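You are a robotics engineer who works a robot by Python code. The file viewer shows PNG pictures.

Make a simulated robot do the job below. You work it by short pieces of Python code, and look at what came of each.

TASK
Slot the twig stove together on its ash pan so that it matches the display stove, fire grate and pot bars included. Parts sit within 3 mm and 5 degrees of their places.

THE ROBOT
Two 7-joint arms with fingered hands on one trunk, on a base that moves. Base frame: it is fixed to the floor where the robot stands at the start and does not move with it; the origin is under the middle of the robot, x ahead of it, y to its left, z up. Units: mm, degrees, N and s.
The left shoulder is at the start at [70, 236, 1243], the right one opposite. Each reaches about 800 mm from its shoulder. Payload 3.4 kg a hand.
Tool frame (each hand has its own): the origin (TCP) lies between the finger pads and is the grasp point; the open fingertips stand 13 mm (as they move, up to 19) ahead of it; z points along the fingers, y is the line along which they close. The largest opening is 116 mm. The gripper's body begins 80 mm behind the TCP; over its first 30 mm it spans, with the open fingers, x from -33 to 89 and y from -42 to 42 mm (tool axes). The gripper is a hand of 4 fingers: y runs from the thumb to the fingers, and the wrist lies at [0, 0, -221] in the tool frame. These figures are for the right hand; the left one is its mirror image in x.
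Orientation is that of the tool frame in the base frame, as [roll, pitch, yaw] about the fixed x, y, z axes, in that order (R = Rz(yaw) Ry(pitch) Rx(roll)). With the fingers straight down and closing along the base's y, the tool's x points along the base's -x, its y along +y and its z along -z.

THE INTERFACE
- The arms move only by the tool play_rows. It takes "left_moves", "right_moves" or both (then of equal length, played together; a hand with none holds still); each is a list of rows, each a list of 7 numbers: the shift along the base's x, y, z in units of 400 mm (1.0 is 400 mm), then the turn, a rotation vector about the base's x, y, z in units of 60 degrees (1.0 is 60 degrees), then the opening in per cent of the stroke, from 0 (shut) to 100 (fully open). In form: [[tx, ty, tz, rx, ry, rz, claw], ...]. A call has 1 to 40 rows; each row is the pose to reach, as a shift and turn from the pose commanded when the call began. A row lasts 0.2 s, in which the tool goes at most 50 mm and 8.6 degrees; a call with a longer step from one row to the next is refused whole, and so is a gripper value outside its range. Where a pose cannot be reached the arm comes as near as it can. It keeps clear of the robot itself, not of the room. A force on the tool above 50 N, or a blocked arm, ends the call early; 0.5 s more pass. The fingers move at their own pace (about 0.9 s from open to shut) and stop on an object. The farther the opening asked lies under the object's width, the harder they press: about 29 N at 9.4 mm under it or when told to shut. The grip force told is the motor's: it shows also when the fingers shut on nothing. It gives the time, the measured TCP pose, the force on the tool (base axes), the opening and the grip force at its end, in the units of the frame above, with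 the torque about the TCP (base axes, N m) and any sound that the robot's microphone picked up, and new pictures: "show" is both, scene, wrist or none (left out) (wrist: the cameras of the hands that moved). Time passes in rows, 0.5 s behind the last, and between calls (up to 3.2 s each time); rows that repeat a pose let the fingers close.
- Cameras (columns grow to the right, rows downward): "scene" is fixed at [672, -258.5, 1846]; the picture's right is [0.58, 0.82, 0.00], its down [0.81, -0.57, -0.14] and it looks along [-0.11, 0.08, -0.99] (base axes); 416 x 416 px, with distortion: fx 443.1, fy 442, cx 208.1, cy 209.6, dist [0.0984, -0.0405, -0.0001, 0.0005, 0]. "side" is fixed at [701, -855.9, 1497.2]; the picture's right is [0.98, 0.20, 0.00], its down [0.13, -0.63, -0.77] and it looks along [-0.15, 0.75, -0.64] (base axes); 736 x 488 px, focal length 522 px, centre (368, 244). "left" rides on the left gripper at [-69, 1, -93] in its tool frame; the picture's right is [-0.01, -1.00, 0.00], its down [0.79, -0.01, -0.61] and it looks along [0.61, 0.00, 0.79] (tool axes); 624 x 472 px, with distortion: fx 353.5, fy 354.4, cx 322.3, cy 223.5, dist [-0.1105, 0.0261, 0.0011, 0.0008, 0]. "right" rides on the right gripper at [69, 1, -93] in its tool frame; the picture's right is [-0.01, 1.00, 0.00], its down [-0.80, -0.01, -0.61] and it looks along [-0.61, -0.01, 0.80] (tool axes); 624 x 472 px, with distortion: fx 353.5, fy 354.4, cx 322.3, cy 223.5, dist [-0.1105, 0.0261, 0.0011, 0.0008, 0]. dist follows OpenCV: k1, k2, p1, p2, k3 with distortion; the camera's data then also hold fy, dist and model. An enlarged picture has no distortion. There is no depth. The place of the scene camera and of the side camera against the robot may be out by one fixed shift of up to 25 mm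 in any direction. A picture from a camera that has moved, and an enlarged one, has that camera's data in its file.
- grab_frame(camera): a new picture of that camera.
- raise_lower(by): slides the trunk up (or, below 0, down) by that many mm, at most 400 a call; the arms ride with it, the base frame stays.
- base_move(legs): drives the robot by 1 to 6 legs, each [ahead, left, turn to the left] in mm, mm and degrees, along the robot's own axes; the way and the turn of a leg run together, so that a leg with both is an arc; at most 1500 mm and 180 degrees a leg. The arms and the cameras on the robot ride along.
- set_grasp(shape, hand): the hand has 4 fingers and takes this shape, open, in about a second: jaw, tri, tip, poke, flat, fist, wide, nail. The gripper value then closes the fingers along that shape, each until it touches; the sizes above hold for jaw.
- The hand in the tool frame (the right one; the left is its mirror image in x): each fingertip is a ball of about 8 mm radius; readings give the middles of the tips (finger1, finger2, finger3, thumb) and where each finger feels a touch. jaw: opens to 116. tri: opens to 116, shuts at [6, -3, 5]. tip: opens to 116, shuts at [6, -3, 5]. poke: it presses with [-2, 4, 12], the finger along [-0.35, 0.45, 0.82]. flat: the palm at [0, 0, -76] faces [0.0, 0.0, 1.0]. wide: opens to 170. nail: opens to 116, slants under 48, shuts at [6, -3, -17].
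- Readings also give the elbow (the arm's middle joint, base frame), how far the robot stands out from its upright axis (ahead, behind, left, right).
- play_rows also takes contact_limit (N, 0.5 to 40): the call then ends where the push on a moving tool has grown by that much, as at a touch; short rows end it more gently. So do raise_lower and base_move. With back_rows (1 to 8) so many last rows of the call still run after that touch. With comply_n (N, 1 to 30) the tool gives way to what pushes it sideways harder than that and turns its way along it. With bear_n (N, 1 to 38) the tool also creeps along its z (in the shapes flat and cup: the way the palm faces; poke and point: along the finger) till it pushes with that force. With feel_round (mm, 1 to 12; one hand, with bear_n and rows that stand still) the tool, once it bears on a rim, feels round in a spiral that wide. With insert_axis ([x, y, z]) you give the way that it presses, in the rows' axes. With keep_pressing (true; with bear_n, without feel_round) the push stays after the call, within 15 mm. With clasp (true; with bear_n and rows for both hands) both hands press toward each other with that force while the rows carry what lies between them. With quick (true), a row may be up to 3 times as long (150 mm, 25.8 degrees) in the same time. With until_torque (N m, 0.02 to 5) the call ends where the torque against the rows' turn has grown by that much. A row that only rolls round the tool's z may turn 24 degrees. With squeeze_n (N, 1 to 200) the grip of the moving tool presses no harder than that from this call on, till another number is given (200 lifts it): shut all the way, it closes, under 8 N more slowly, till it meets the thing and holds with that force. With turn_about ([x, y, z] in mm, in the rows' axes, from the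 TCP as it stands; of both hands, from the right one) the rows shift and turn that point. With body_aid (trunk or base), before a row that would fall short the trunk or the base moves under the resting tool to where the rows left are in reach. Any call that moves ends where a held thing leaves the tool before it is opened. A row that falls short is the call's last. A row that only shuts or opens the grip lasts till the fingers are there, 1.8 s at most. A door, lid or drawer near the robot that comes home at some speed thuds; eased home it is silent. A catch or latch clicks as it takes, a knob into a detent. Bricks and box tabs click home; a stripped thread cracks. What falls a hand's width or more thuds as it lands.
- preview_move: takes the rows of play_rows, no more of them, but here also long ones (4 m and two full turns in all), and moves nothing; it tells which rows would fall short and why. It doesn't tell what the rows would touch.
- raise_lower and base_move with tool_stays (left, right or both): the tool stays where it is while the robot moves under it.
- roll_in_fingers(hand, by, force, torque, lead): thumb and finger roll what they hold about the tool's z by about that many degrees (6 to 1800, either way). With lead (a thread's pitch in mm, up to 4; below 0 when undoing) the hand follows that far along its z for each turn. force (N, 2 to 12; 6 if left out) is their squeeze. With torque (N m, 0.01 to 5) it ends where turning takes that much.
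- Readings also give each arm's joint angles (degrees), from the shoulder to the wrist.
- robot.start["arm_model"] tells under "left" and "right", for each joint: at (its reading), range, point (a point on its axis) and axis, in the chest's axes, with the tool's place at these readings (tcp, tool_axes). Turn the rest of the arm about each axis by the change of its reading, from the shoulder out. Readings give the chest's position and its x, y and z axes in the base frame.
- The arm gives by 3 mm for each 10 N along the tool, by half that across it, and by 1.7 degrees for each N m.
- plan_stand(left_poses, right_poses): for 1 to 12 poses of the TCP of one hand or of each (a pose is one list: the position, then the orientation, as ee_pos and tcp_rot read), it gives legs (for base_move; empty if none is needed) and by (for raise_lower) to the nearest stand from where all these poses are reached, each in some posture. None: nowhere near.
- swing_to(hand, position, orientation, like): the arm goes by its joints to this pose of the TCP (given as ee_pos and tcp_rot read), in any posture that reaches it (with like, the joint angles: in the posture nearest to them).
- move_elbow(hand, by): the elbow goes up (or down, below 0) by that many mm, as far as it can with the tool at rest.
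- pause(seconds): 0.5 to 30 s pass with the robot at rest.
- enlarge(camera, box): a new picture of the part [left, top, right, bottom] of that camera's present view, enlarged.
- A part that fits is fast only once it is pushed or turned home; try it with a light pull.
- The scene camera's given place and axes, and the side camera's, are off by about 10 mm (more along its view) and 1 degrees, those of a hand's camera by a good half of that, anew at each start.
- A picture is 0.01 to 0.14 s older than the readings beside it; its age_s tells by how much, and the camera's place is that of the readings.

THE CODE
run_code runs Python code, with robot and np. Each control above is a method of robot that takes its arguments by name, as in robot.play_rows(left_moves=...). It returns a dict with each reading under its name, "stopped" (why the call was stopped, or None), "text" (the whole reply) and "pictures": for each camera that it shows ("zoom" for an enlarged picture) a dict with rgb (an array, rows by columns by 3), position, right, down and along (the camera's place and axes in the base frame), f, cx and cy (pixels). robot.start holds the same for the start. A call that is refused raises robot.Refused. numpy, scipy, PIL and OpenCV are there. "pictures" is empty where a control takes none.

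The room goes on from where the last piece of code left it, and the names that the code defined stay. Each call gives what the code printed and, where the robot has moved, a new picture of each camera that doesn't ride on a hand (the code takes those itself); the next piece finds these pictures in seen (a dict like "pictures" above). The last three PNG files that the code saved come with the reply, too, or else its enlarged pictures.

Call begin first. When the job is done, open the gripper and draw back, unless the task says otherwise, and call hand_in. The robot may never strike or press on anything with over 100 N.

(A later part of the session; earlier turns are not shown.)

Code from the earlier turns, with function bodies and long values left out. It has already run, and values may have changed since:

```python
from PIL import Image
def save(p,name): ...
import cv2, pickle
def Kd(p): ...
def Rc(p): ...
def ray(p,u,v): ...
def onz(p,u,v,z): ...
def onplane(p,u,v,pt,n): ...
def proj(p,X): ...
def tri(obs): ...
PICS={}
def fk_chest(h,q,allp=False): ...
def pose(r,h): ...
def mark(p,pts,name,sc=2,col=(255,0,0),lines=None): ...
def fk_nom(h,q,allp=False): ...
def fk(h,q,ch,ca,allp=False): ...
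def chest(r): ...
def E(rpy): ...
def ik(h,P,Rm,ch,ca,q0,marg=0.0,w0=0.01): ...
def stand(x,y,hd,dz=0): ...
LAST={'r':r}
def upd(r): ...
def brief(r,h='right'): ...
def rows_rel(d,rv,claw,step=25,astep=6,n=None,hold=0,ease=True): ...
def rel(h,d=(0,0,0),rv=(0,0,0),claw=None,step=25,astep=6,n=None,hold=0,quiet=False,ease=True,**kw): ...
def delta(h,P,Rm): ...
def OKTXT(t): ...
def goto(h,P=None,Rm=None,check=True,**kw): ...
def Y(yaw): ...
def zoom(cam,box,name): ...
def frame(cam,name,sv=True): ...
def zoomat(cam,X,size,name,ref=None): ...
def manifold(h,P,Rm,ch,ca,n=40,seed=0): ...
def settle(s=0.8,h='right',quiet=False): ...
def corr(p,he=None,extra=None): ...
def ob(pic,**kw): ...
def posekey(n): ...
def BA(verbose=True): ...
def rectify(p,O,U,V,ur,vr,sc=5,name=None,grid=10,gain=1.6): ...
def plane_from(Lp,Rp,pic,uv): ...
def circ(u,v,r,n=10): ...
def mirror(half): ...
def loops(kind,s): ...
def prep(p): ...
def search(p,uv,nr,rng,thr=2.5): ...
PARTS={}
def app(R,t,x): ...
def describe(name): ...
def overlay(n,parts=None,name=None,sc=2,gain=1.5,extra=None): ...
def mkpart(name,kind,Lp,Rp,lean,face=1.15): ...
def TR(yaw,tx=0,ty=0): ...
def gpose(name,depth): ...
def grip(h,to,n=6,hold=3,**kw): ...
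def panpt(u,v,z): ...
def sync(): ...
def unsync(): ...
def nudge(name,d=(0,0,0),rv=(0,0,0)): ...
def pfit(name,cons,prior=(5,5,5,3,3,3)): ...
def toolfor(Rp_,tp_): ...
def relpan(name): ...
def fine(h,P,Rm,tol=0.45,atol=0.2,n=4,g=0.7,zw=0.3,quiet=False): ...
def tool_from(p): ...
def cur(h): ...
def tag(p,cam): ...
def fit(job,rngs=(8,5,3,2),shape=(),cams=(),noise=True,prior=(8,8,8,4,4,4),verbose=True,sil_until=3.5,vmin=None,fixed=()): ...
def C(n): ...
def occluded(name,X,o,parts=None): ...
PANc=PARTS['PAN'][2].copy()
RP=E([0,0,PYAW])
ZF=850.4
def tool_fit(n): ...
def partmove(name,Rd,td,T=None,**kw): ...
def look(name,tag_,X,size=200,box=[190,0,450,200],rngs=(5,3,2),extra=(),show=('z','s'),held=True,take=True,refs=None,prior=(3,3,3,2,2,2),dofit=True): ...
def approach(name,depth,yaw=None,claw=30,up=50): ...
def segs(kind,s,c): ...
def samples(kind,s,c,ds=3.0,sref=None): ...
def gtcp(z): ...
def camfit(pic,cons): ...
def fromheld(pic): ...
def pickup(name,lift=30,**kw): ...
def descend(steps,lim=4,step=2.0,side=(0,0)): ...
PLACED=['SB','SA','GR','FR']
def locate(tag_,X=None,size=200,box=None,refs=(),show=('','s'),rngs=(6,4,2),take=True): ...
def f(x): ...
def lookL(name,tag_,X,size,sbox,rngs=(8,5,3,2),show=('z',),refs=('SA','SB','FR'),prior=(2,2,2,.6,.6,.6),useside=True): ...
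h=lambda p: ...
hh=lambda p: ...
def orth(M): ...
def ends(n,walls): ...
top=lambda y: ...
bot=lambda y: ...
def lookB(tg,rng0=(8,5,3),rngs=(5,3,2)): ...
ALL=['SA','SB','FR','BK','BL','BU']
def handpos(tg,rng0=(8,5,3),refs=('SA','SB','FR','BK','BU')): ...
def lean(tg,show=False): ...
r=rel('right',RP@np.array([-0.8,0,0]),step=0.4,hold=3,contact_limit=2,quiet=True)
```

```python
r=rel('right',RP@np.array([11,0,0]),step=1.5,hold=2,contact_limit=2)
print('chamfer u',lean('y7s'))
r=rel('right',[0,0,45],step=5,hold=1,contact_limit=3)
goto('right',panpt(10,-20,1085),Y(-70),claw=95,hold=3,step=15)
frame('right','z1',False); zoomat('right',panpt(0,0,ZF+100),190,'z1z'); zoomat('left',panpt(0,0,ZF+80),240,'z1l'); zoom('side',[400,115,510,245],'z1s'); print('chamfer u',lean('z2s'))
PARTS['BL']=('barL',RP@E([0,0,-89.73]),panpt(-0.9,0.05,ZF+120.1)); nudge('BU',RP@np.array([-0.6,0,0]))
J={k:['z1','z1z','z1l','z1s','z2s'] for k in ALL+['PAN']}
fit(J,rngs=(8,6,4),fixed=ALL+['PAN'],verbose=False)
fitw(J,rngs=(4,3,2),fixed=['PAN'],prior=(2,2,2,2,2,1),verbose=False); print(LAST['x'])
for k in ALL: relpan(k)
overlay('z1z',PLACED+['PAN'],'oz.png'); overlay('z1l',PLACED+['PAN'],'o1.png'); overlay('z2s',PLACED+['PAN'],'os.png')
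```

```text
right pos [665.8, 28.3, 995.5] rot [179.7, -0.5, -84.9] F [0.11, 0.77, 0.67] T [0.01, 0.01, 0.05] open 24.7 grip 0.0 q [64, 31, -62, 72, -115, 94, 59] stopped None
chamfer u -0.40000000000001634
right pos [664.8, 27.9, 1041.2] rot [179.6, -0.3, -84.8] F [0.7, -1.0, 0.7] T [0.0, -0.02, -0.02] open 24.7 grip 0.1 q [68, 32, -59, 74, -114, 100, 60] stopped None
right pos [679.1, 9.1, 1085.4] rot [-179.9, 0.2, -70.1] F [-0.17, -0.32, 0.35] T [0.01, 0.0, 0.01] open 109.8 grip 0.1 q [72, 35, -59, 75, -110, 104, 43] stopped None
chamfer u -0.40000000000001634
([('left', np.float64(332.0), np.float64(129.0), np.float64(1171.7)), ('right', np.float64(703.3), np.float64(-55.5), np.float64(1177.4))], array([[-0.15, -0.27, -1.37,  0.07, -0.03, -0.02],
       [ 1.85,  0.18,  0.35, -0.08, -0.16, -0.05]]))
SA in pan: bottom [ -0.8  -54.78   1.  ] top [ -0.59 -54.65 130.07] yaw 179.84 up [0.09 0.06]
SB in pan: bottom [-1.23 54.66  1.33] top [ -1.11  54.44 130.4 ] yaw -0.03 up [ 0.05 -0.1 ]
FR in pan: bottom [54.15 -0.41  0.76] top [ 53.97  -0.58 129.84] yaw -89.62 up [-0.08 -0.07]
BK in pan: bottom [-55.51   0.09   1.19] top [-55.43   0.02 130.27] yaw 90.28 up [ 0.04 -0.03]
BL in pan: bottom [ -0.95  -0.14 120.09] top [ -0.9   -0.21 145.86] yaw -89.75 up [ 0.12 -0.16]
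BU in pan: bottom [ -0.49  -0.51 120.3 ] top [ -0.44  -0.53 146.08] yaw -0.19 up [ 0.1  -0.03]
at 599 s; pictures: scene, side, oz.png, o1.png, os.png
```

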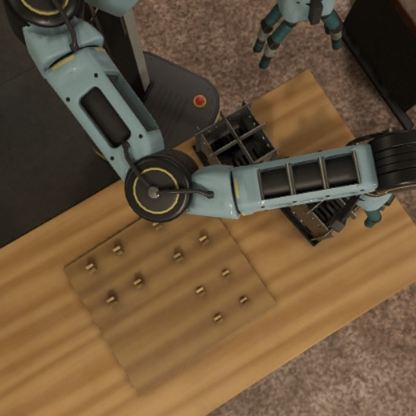

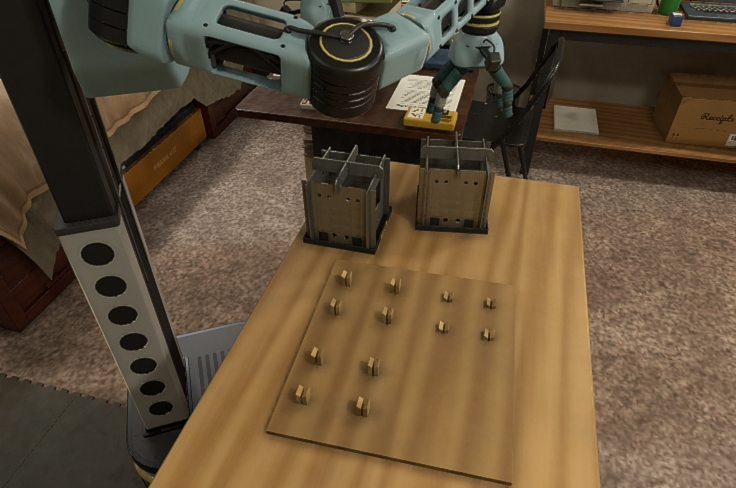

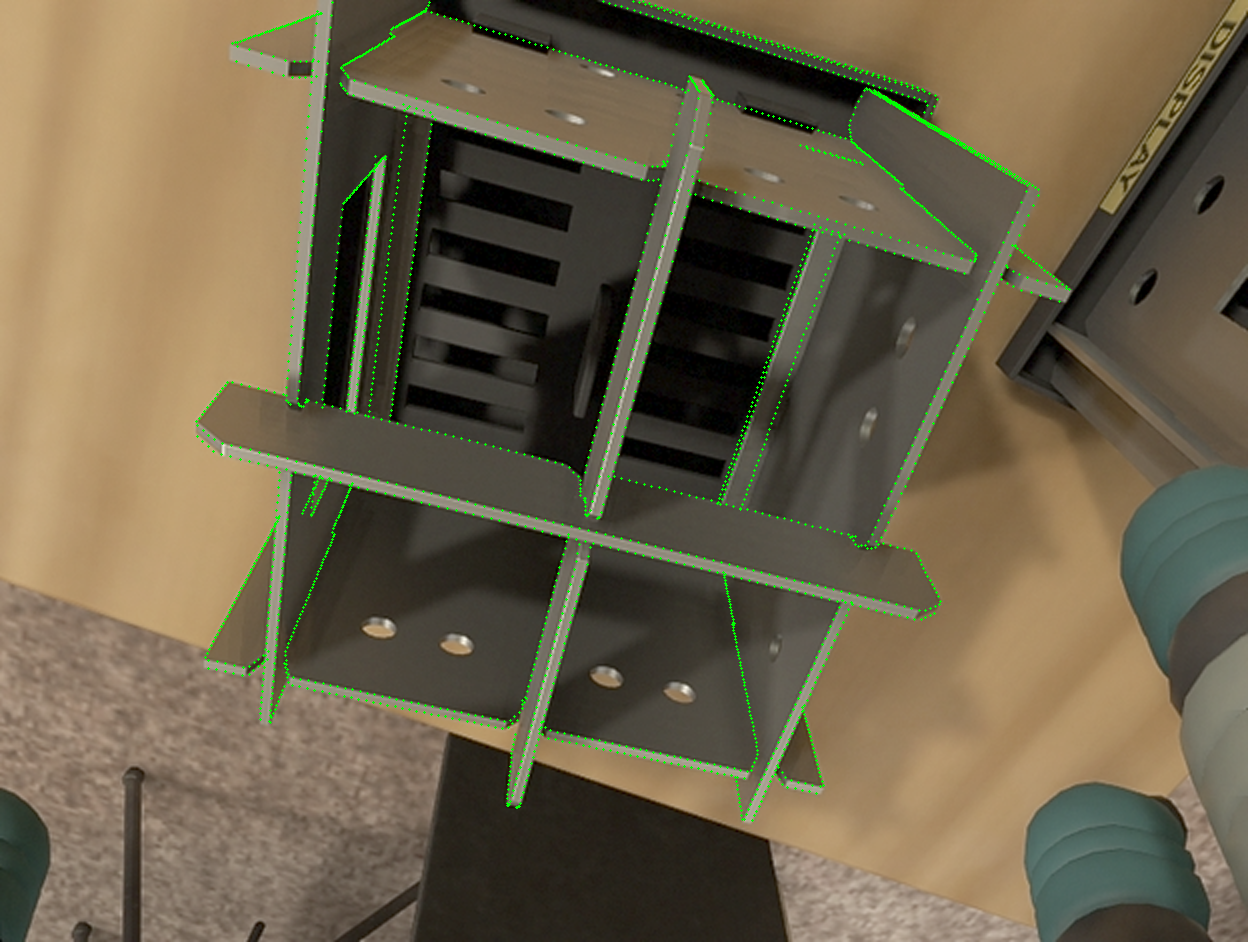

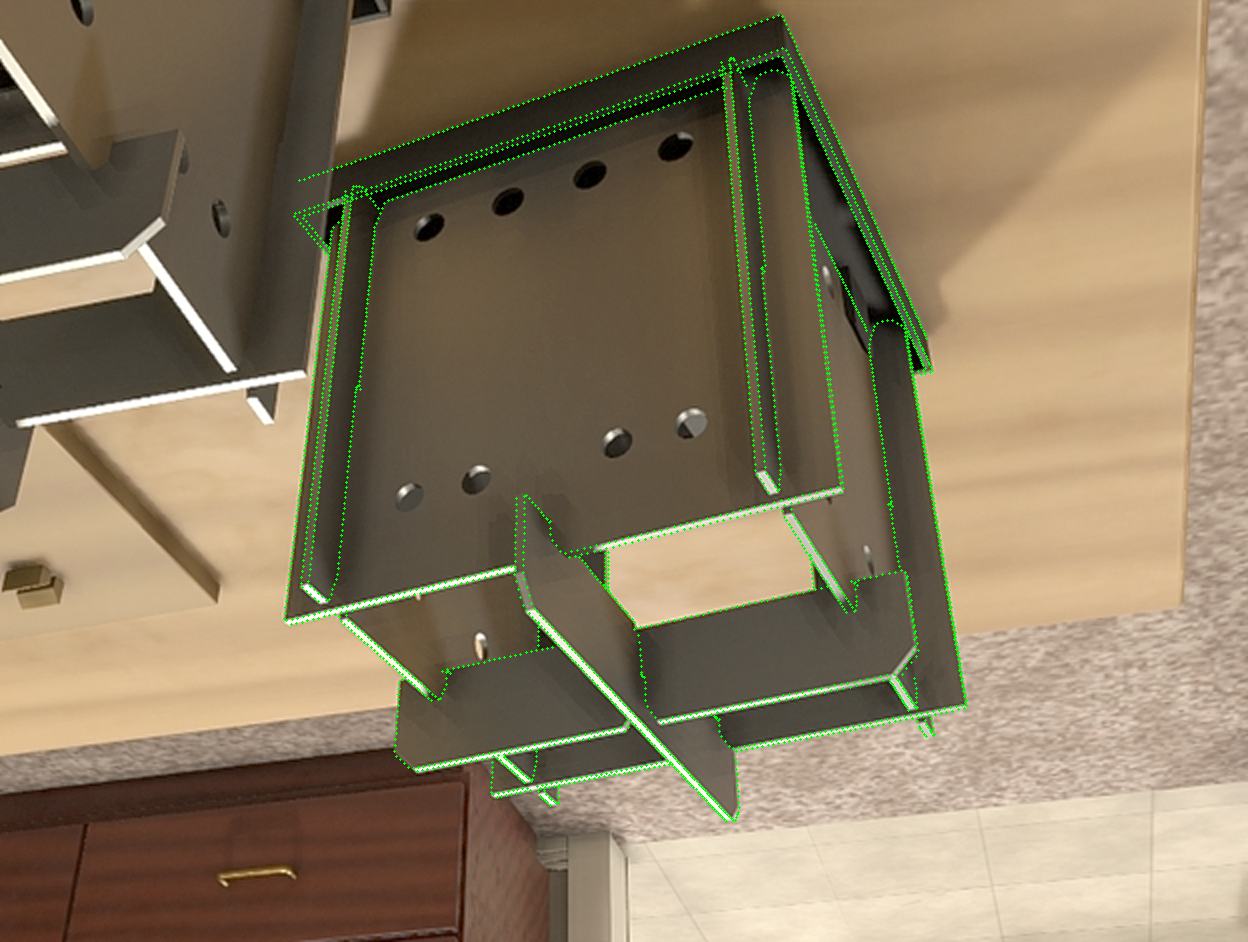

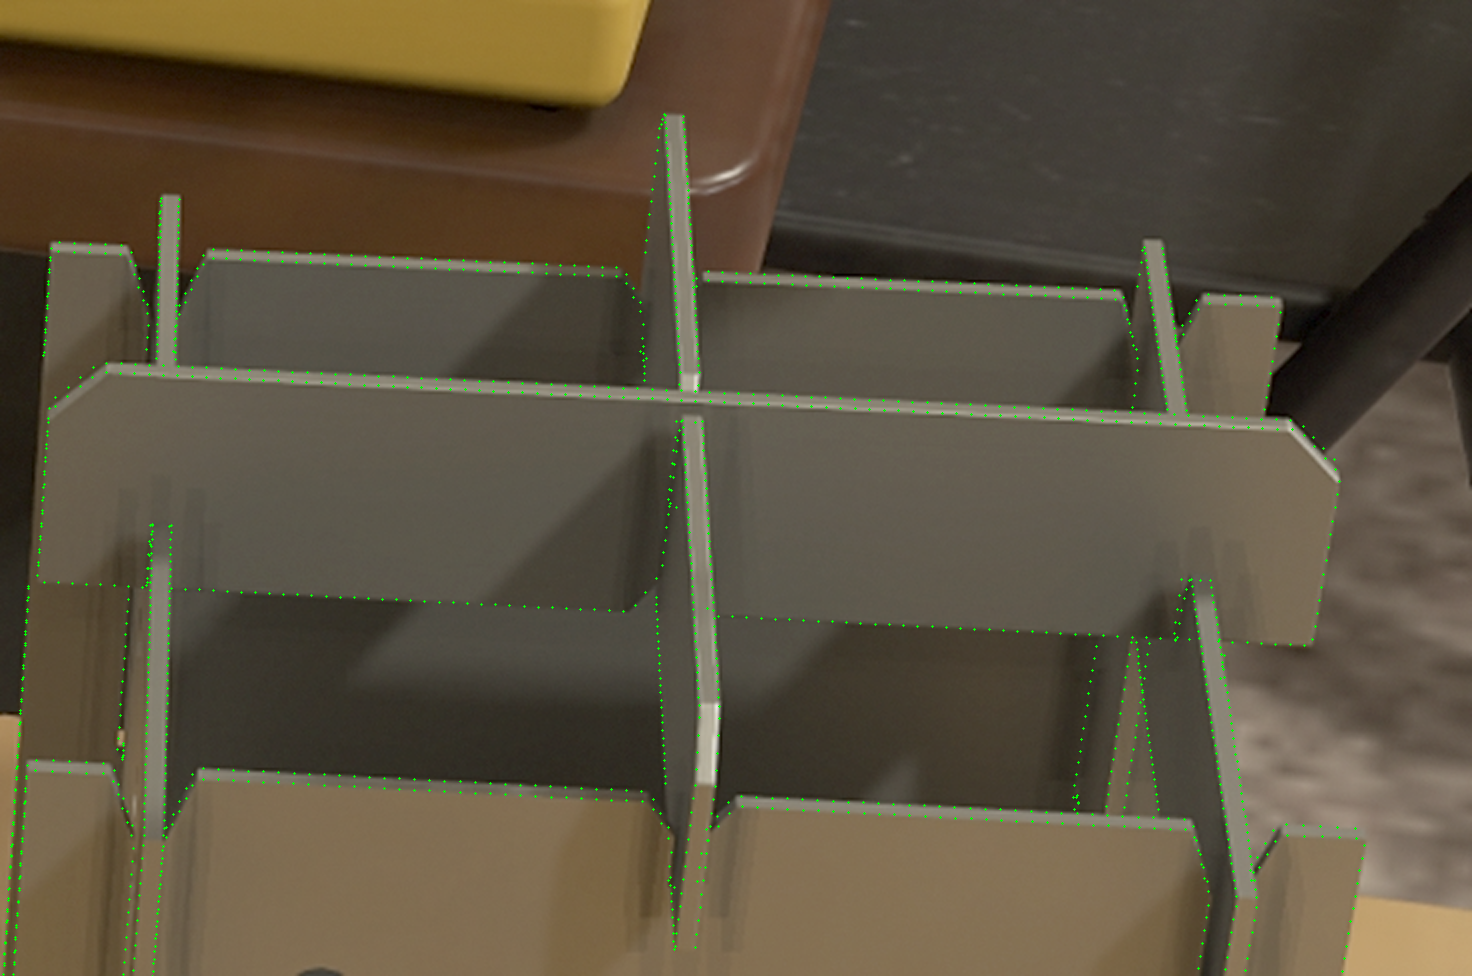

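```python
relpan('GR')
fitw({'GR':['z1z','x1z','y1','y1r','v1'],**{k:['z1z','x1z','y1','y1r','v1'] for k in ['SA','SB','FR','BK']}},rngs=(6,4,2),fixed=['SA','SB','FR','BK'],prior=(2,2,2,1,1,1),verbose=False); relpan('GR')
goto('right',[660,-150,1110],Y(-75),claw=100,hold=0,step=20,quiet=True)
goto('right',[560,-400,1130],Y(-90),claw=100,hold=2,step=25)
def bright(n,out,g=2.0):
    im=np.asarray(PICS[n]['rgb']).astype(float); im=np.clip(255*(im/255)**(1/g),0,255).astype(np.uint8); return cv2.resize(im,None,fx=2,fy=2,interpolation=cv2.INTER_CUBIC)
zoomat('scene',panpt(0,0,ZF+80),210,'fs'); zoomat('scene',np.array([477,-63,ZF+80]),230,'fd')
Image.fromarray(np.hstack([bright('fd',0),bright('fs',0)])).save('cmp.png')
overlay('fs',PLACED+['PAN'],'o1.png',gain=2.0)
zoom('side',[290,120,510,265],'fside')
```

```text
GR in pan: bottom [-0.95 -1.75 32.83] top [-0.95 -1.75 32.83] yaw 0.49 up [-0.03  0.41]
GR in pan: bottom [-1.92 -1.08 34.14] top [-1.92 -1.08 34.14] yaw 0.22 up [ 0.38 -0.04]
right pos [561.2, -400.8, 1132.3] rot [-179.8, 0.3, -90.2] F [-0.16, -0.06, 0.1] T [0.03, 0.01, 0.02] open 115.9 grip 0.0 q [60, 125, -65, 117, -74, 81, 25] stopped None
at 606 s; pictures: scene, side, cmp.png, o1.png, fside.png
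```

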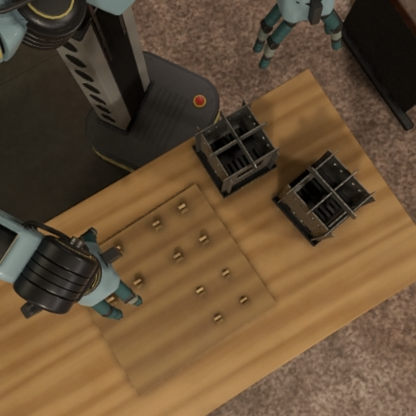

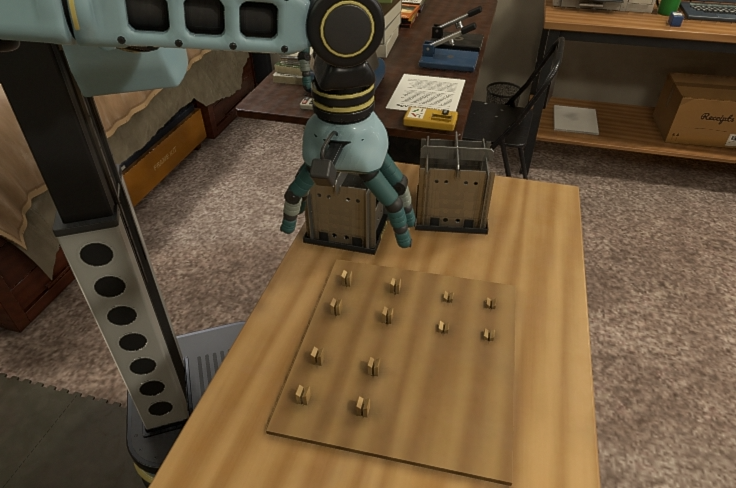

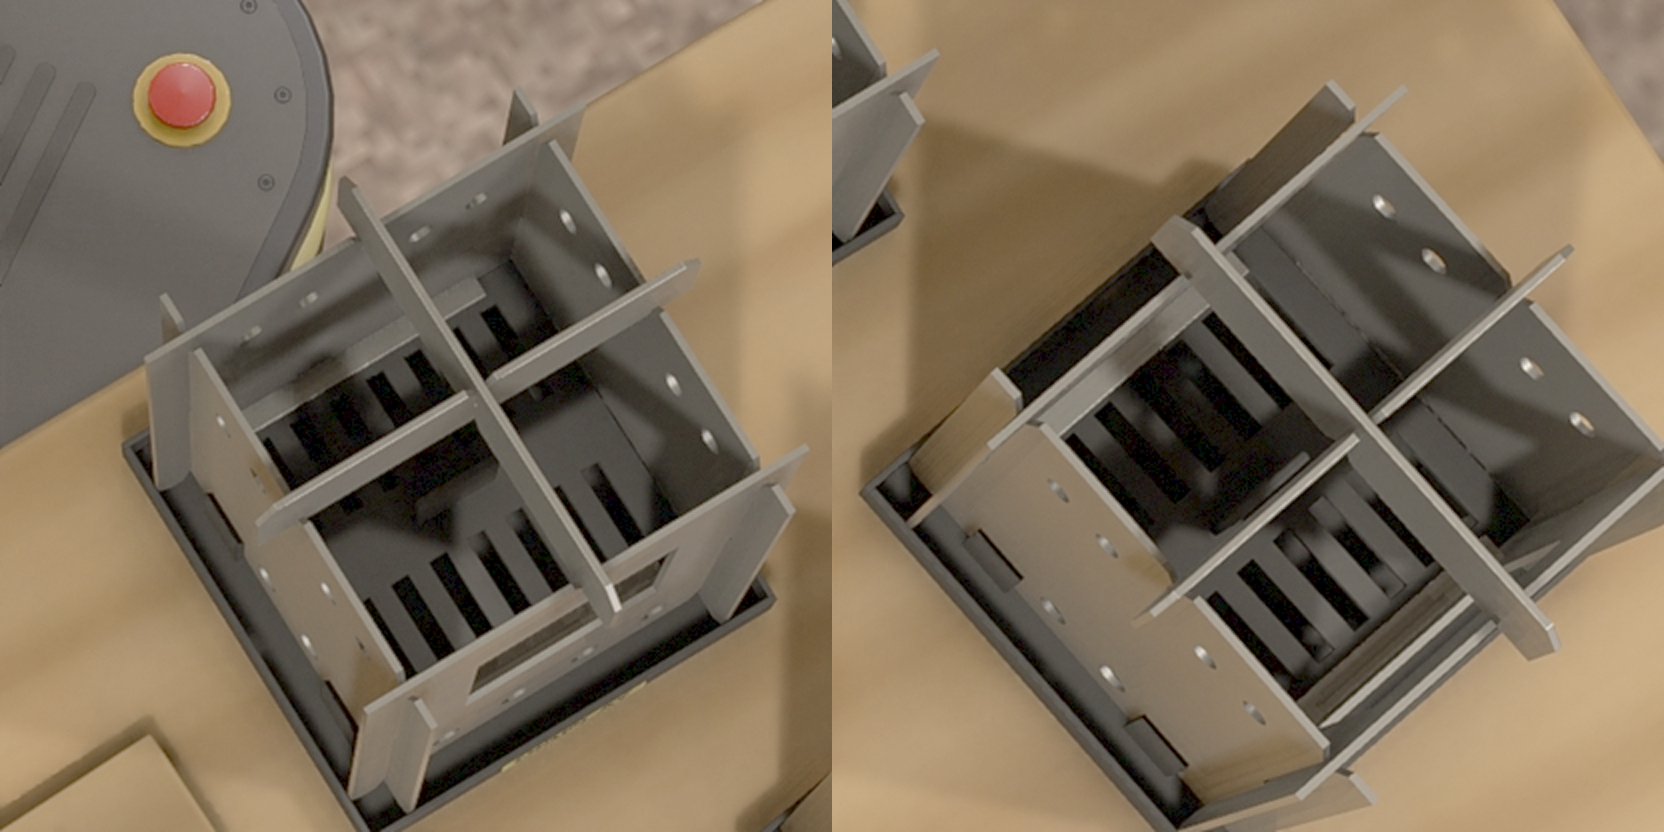

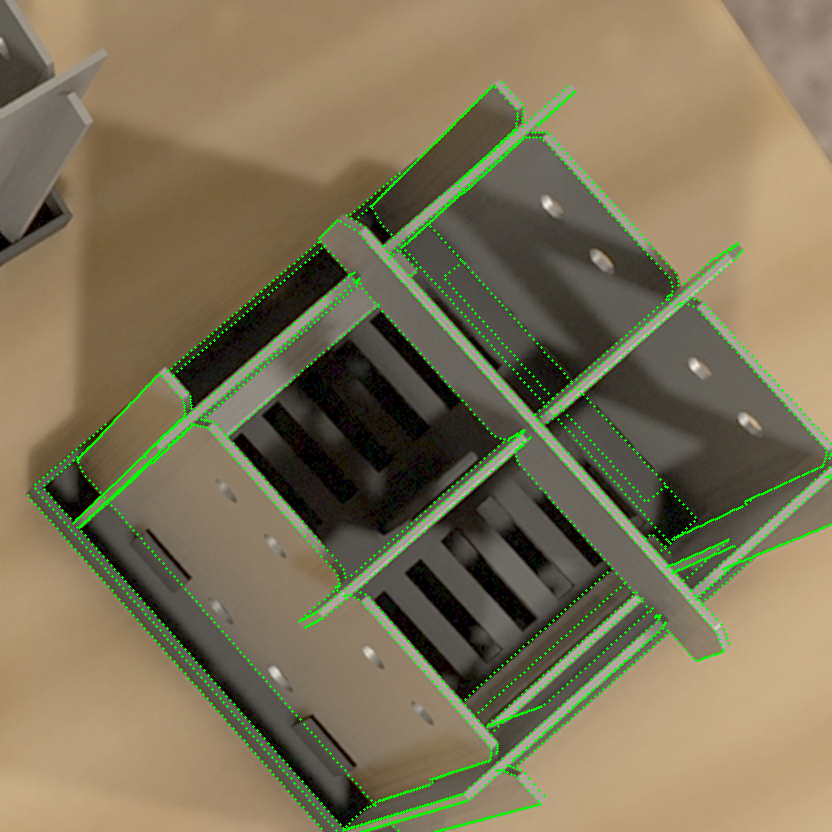

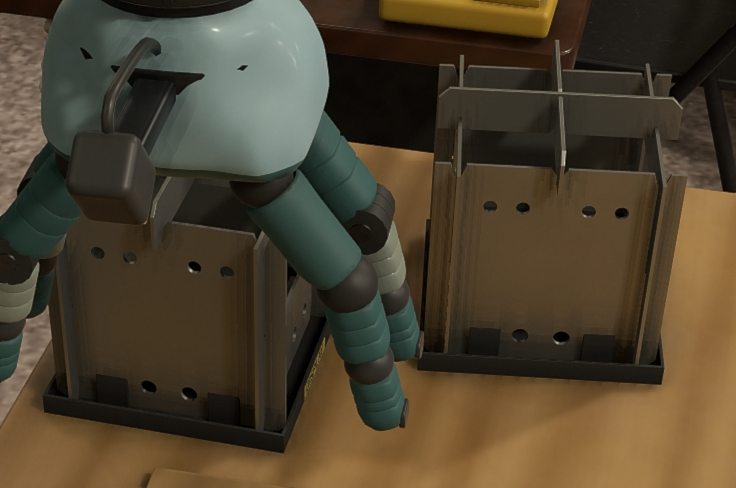

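```python
for obs in ([('x1z',(570,412)),('w1z',(549,350)),('z1z',(580,415))],[('x1z',(676,383)),('w1z',(661,348))]):
    X,e=tri([(C(n),*hh(p)) for n,p in obs]); print('tab end',((X-PANc)@RP)[:2],X[2]-ZF,e)
goto('left',[330,230,1150],None,claw=100,hold=2,step=20)
goto('right',[470,-480,1140],None,claw=100,hold=2,step=20)
r=upd(robot.pause(seconds=5))
print('chamfer u',lean('g1s')); zoom('side',[290,120,510,265],'g2s')
d=np.abs(np.asarray(PICS['g1s']['rgb']).astype(float).mean(2)-np.asarray(PICS['z2s']['rgb']).astype(float).mean(2)); print(d.mean())
overlay('g1s',PLACED+['PAN'],'os.png')
```

```text
tab end [-1.9  12.77] 53.34236817636065 [0.2, 0.2, 0.1]
tab end [ -4.29 -14.24] 46.44360785169988 [0.1, 0.1]
left pos [328.2, 229.7, 1149.0] rot [179.6, -15.5, -20.2] F [-0.19, 0.09, 0.0] T [-0.04, 0.02, 0.0] open 115.9 grip 0.0 q [85, 58, -70, 133, -89, 89, 115] stopped None
right pos [469.5, -479.1, 1140.0] rot [-179.9, 0.1, -89.9] F [-0.02, 0.05, 0.16] T [0.01, 0.01, -0.01] open 115.9 grip 0.1 q [69, 146, -76, 122, -73, 82, 7] stopped None
chamfer u -0.40000000000001634
1.024230072463768
at 617 s; pictures: scene, side, g1s.png, g2s.png, os.png
```

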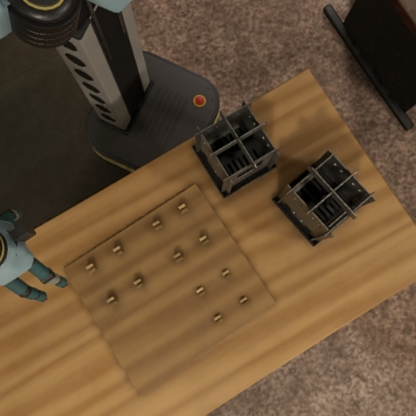

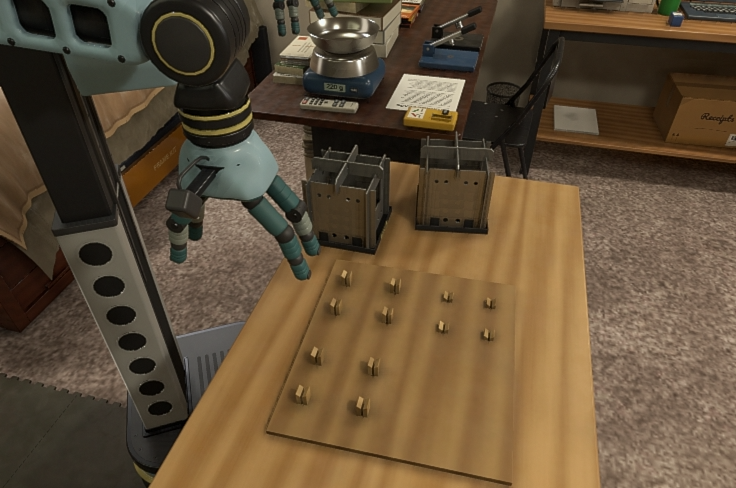

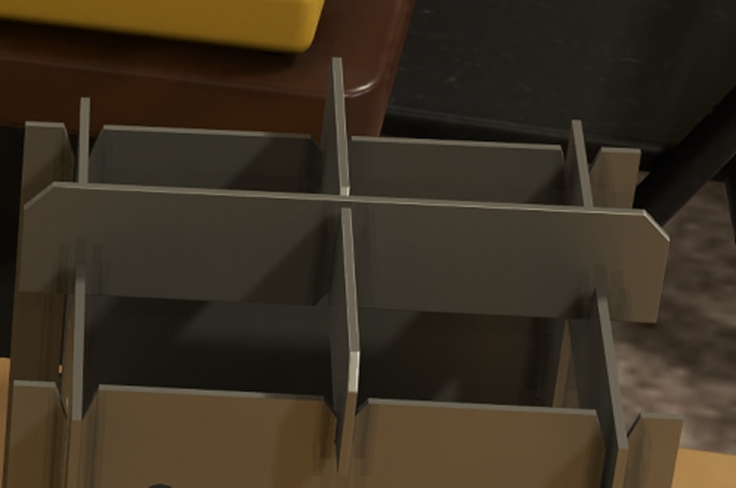

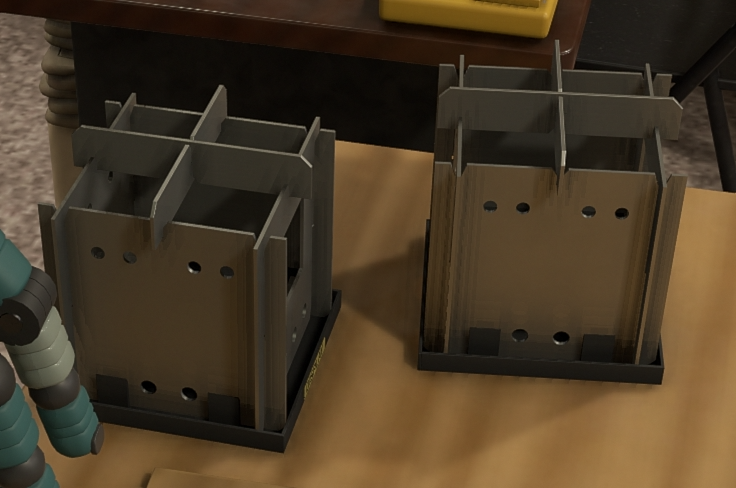

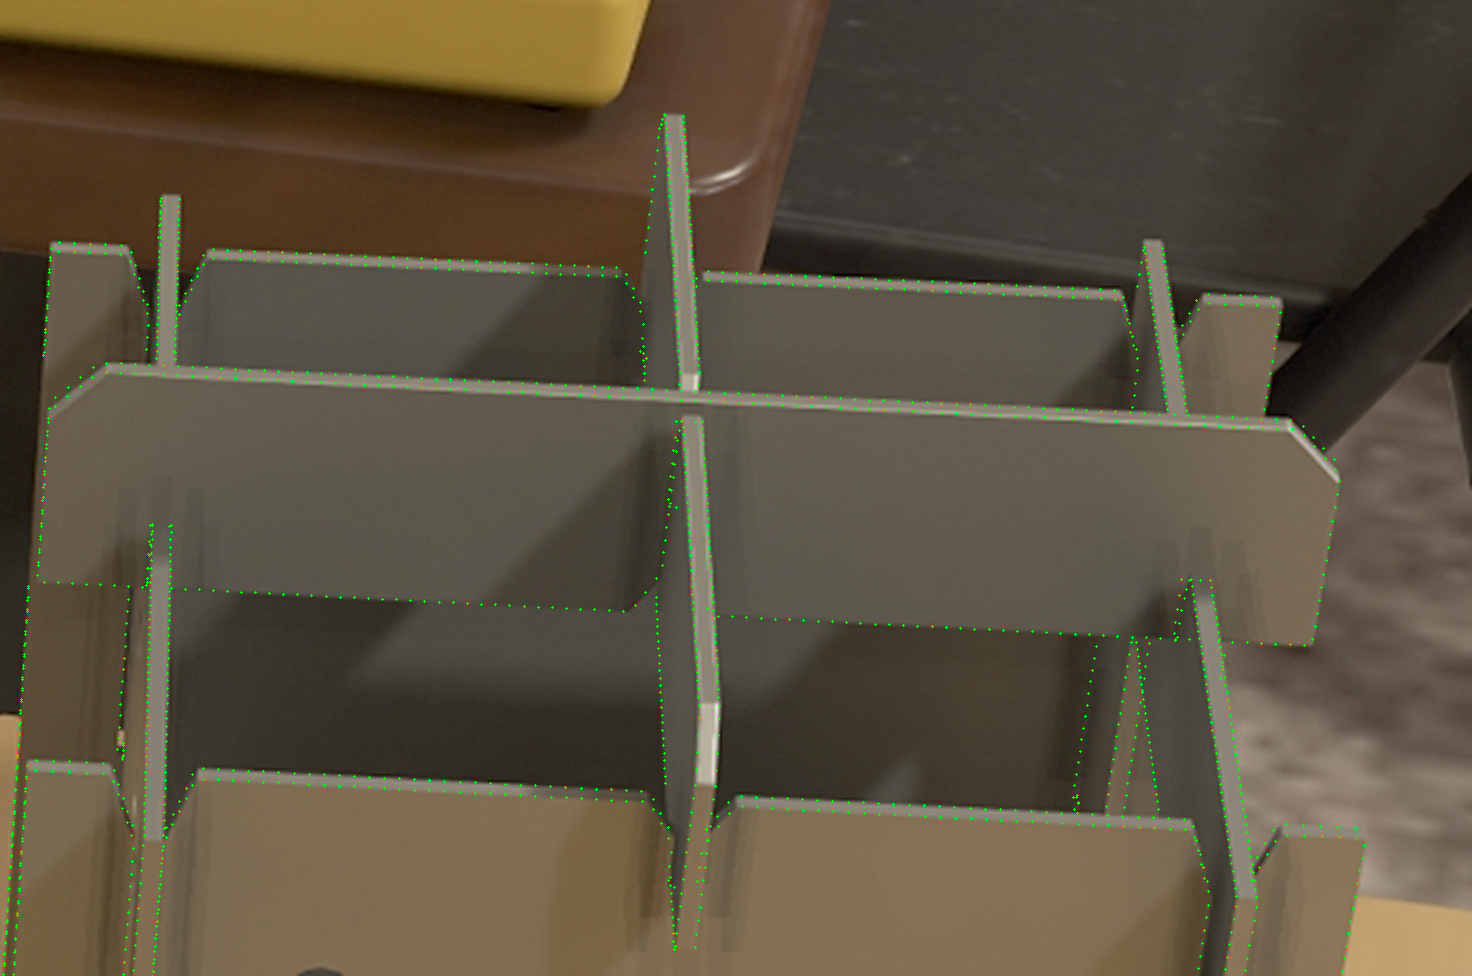

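```python
def crop(n,box,sc=4,g=2.6):
    im=np.asarray(PICS[n]['rgb']).astype(float); im=np.clip(255*(im/255)**(1/g)*1.3,0,255).astype(np.uint8)
    im=cv2.resize(im,None,fx=sc,fy=sc,interpolation=cv2.INTER_CUBIC)
    for v in (12.8,-14.6):
        u_,v_=(proj(C(n),panpt(-1.9,v,ZF+53.3))[0]+.5)*sc-.5; cv2.circle(im,(int(u_),int(v_)),3,(255,0,0),-1)
    c=(proj(C(n),panpt(-1.9,-1,ZF+48))[0]*sc).astype(int); return im[max(0,c[1]-220):c[1]+220,c[0]-220:c[0]+220]
ims=[crop(n,None) for n in ('w1z','x1z','z1z')]
Image.fromarray(np.hstack([cv2.resize(i,(440,440)) for i in ims])).save('tab.png')
```

```text
at 617 s; pictures: tab.png
```

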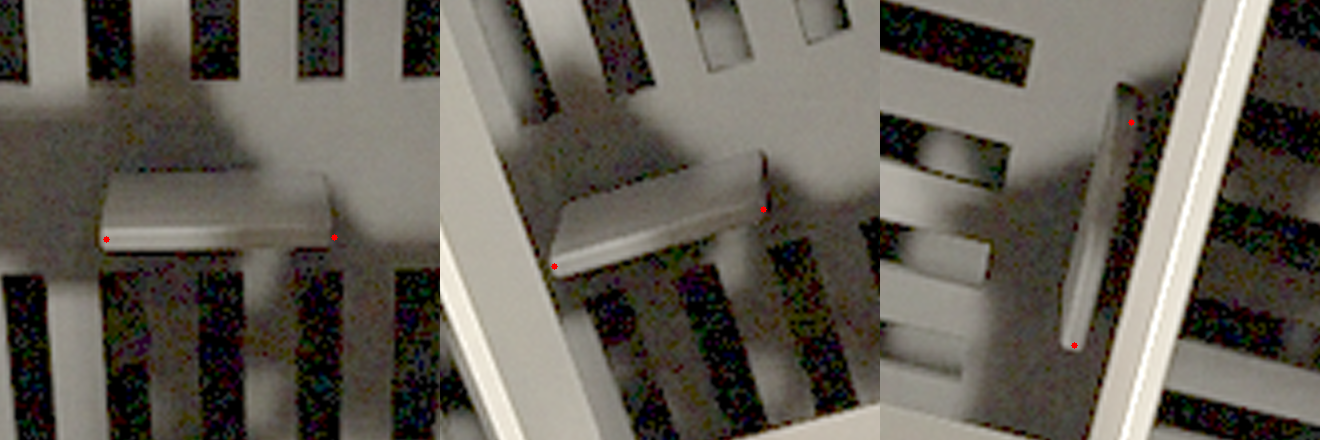

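Request:
hand_in()

```text
Handed in.
```

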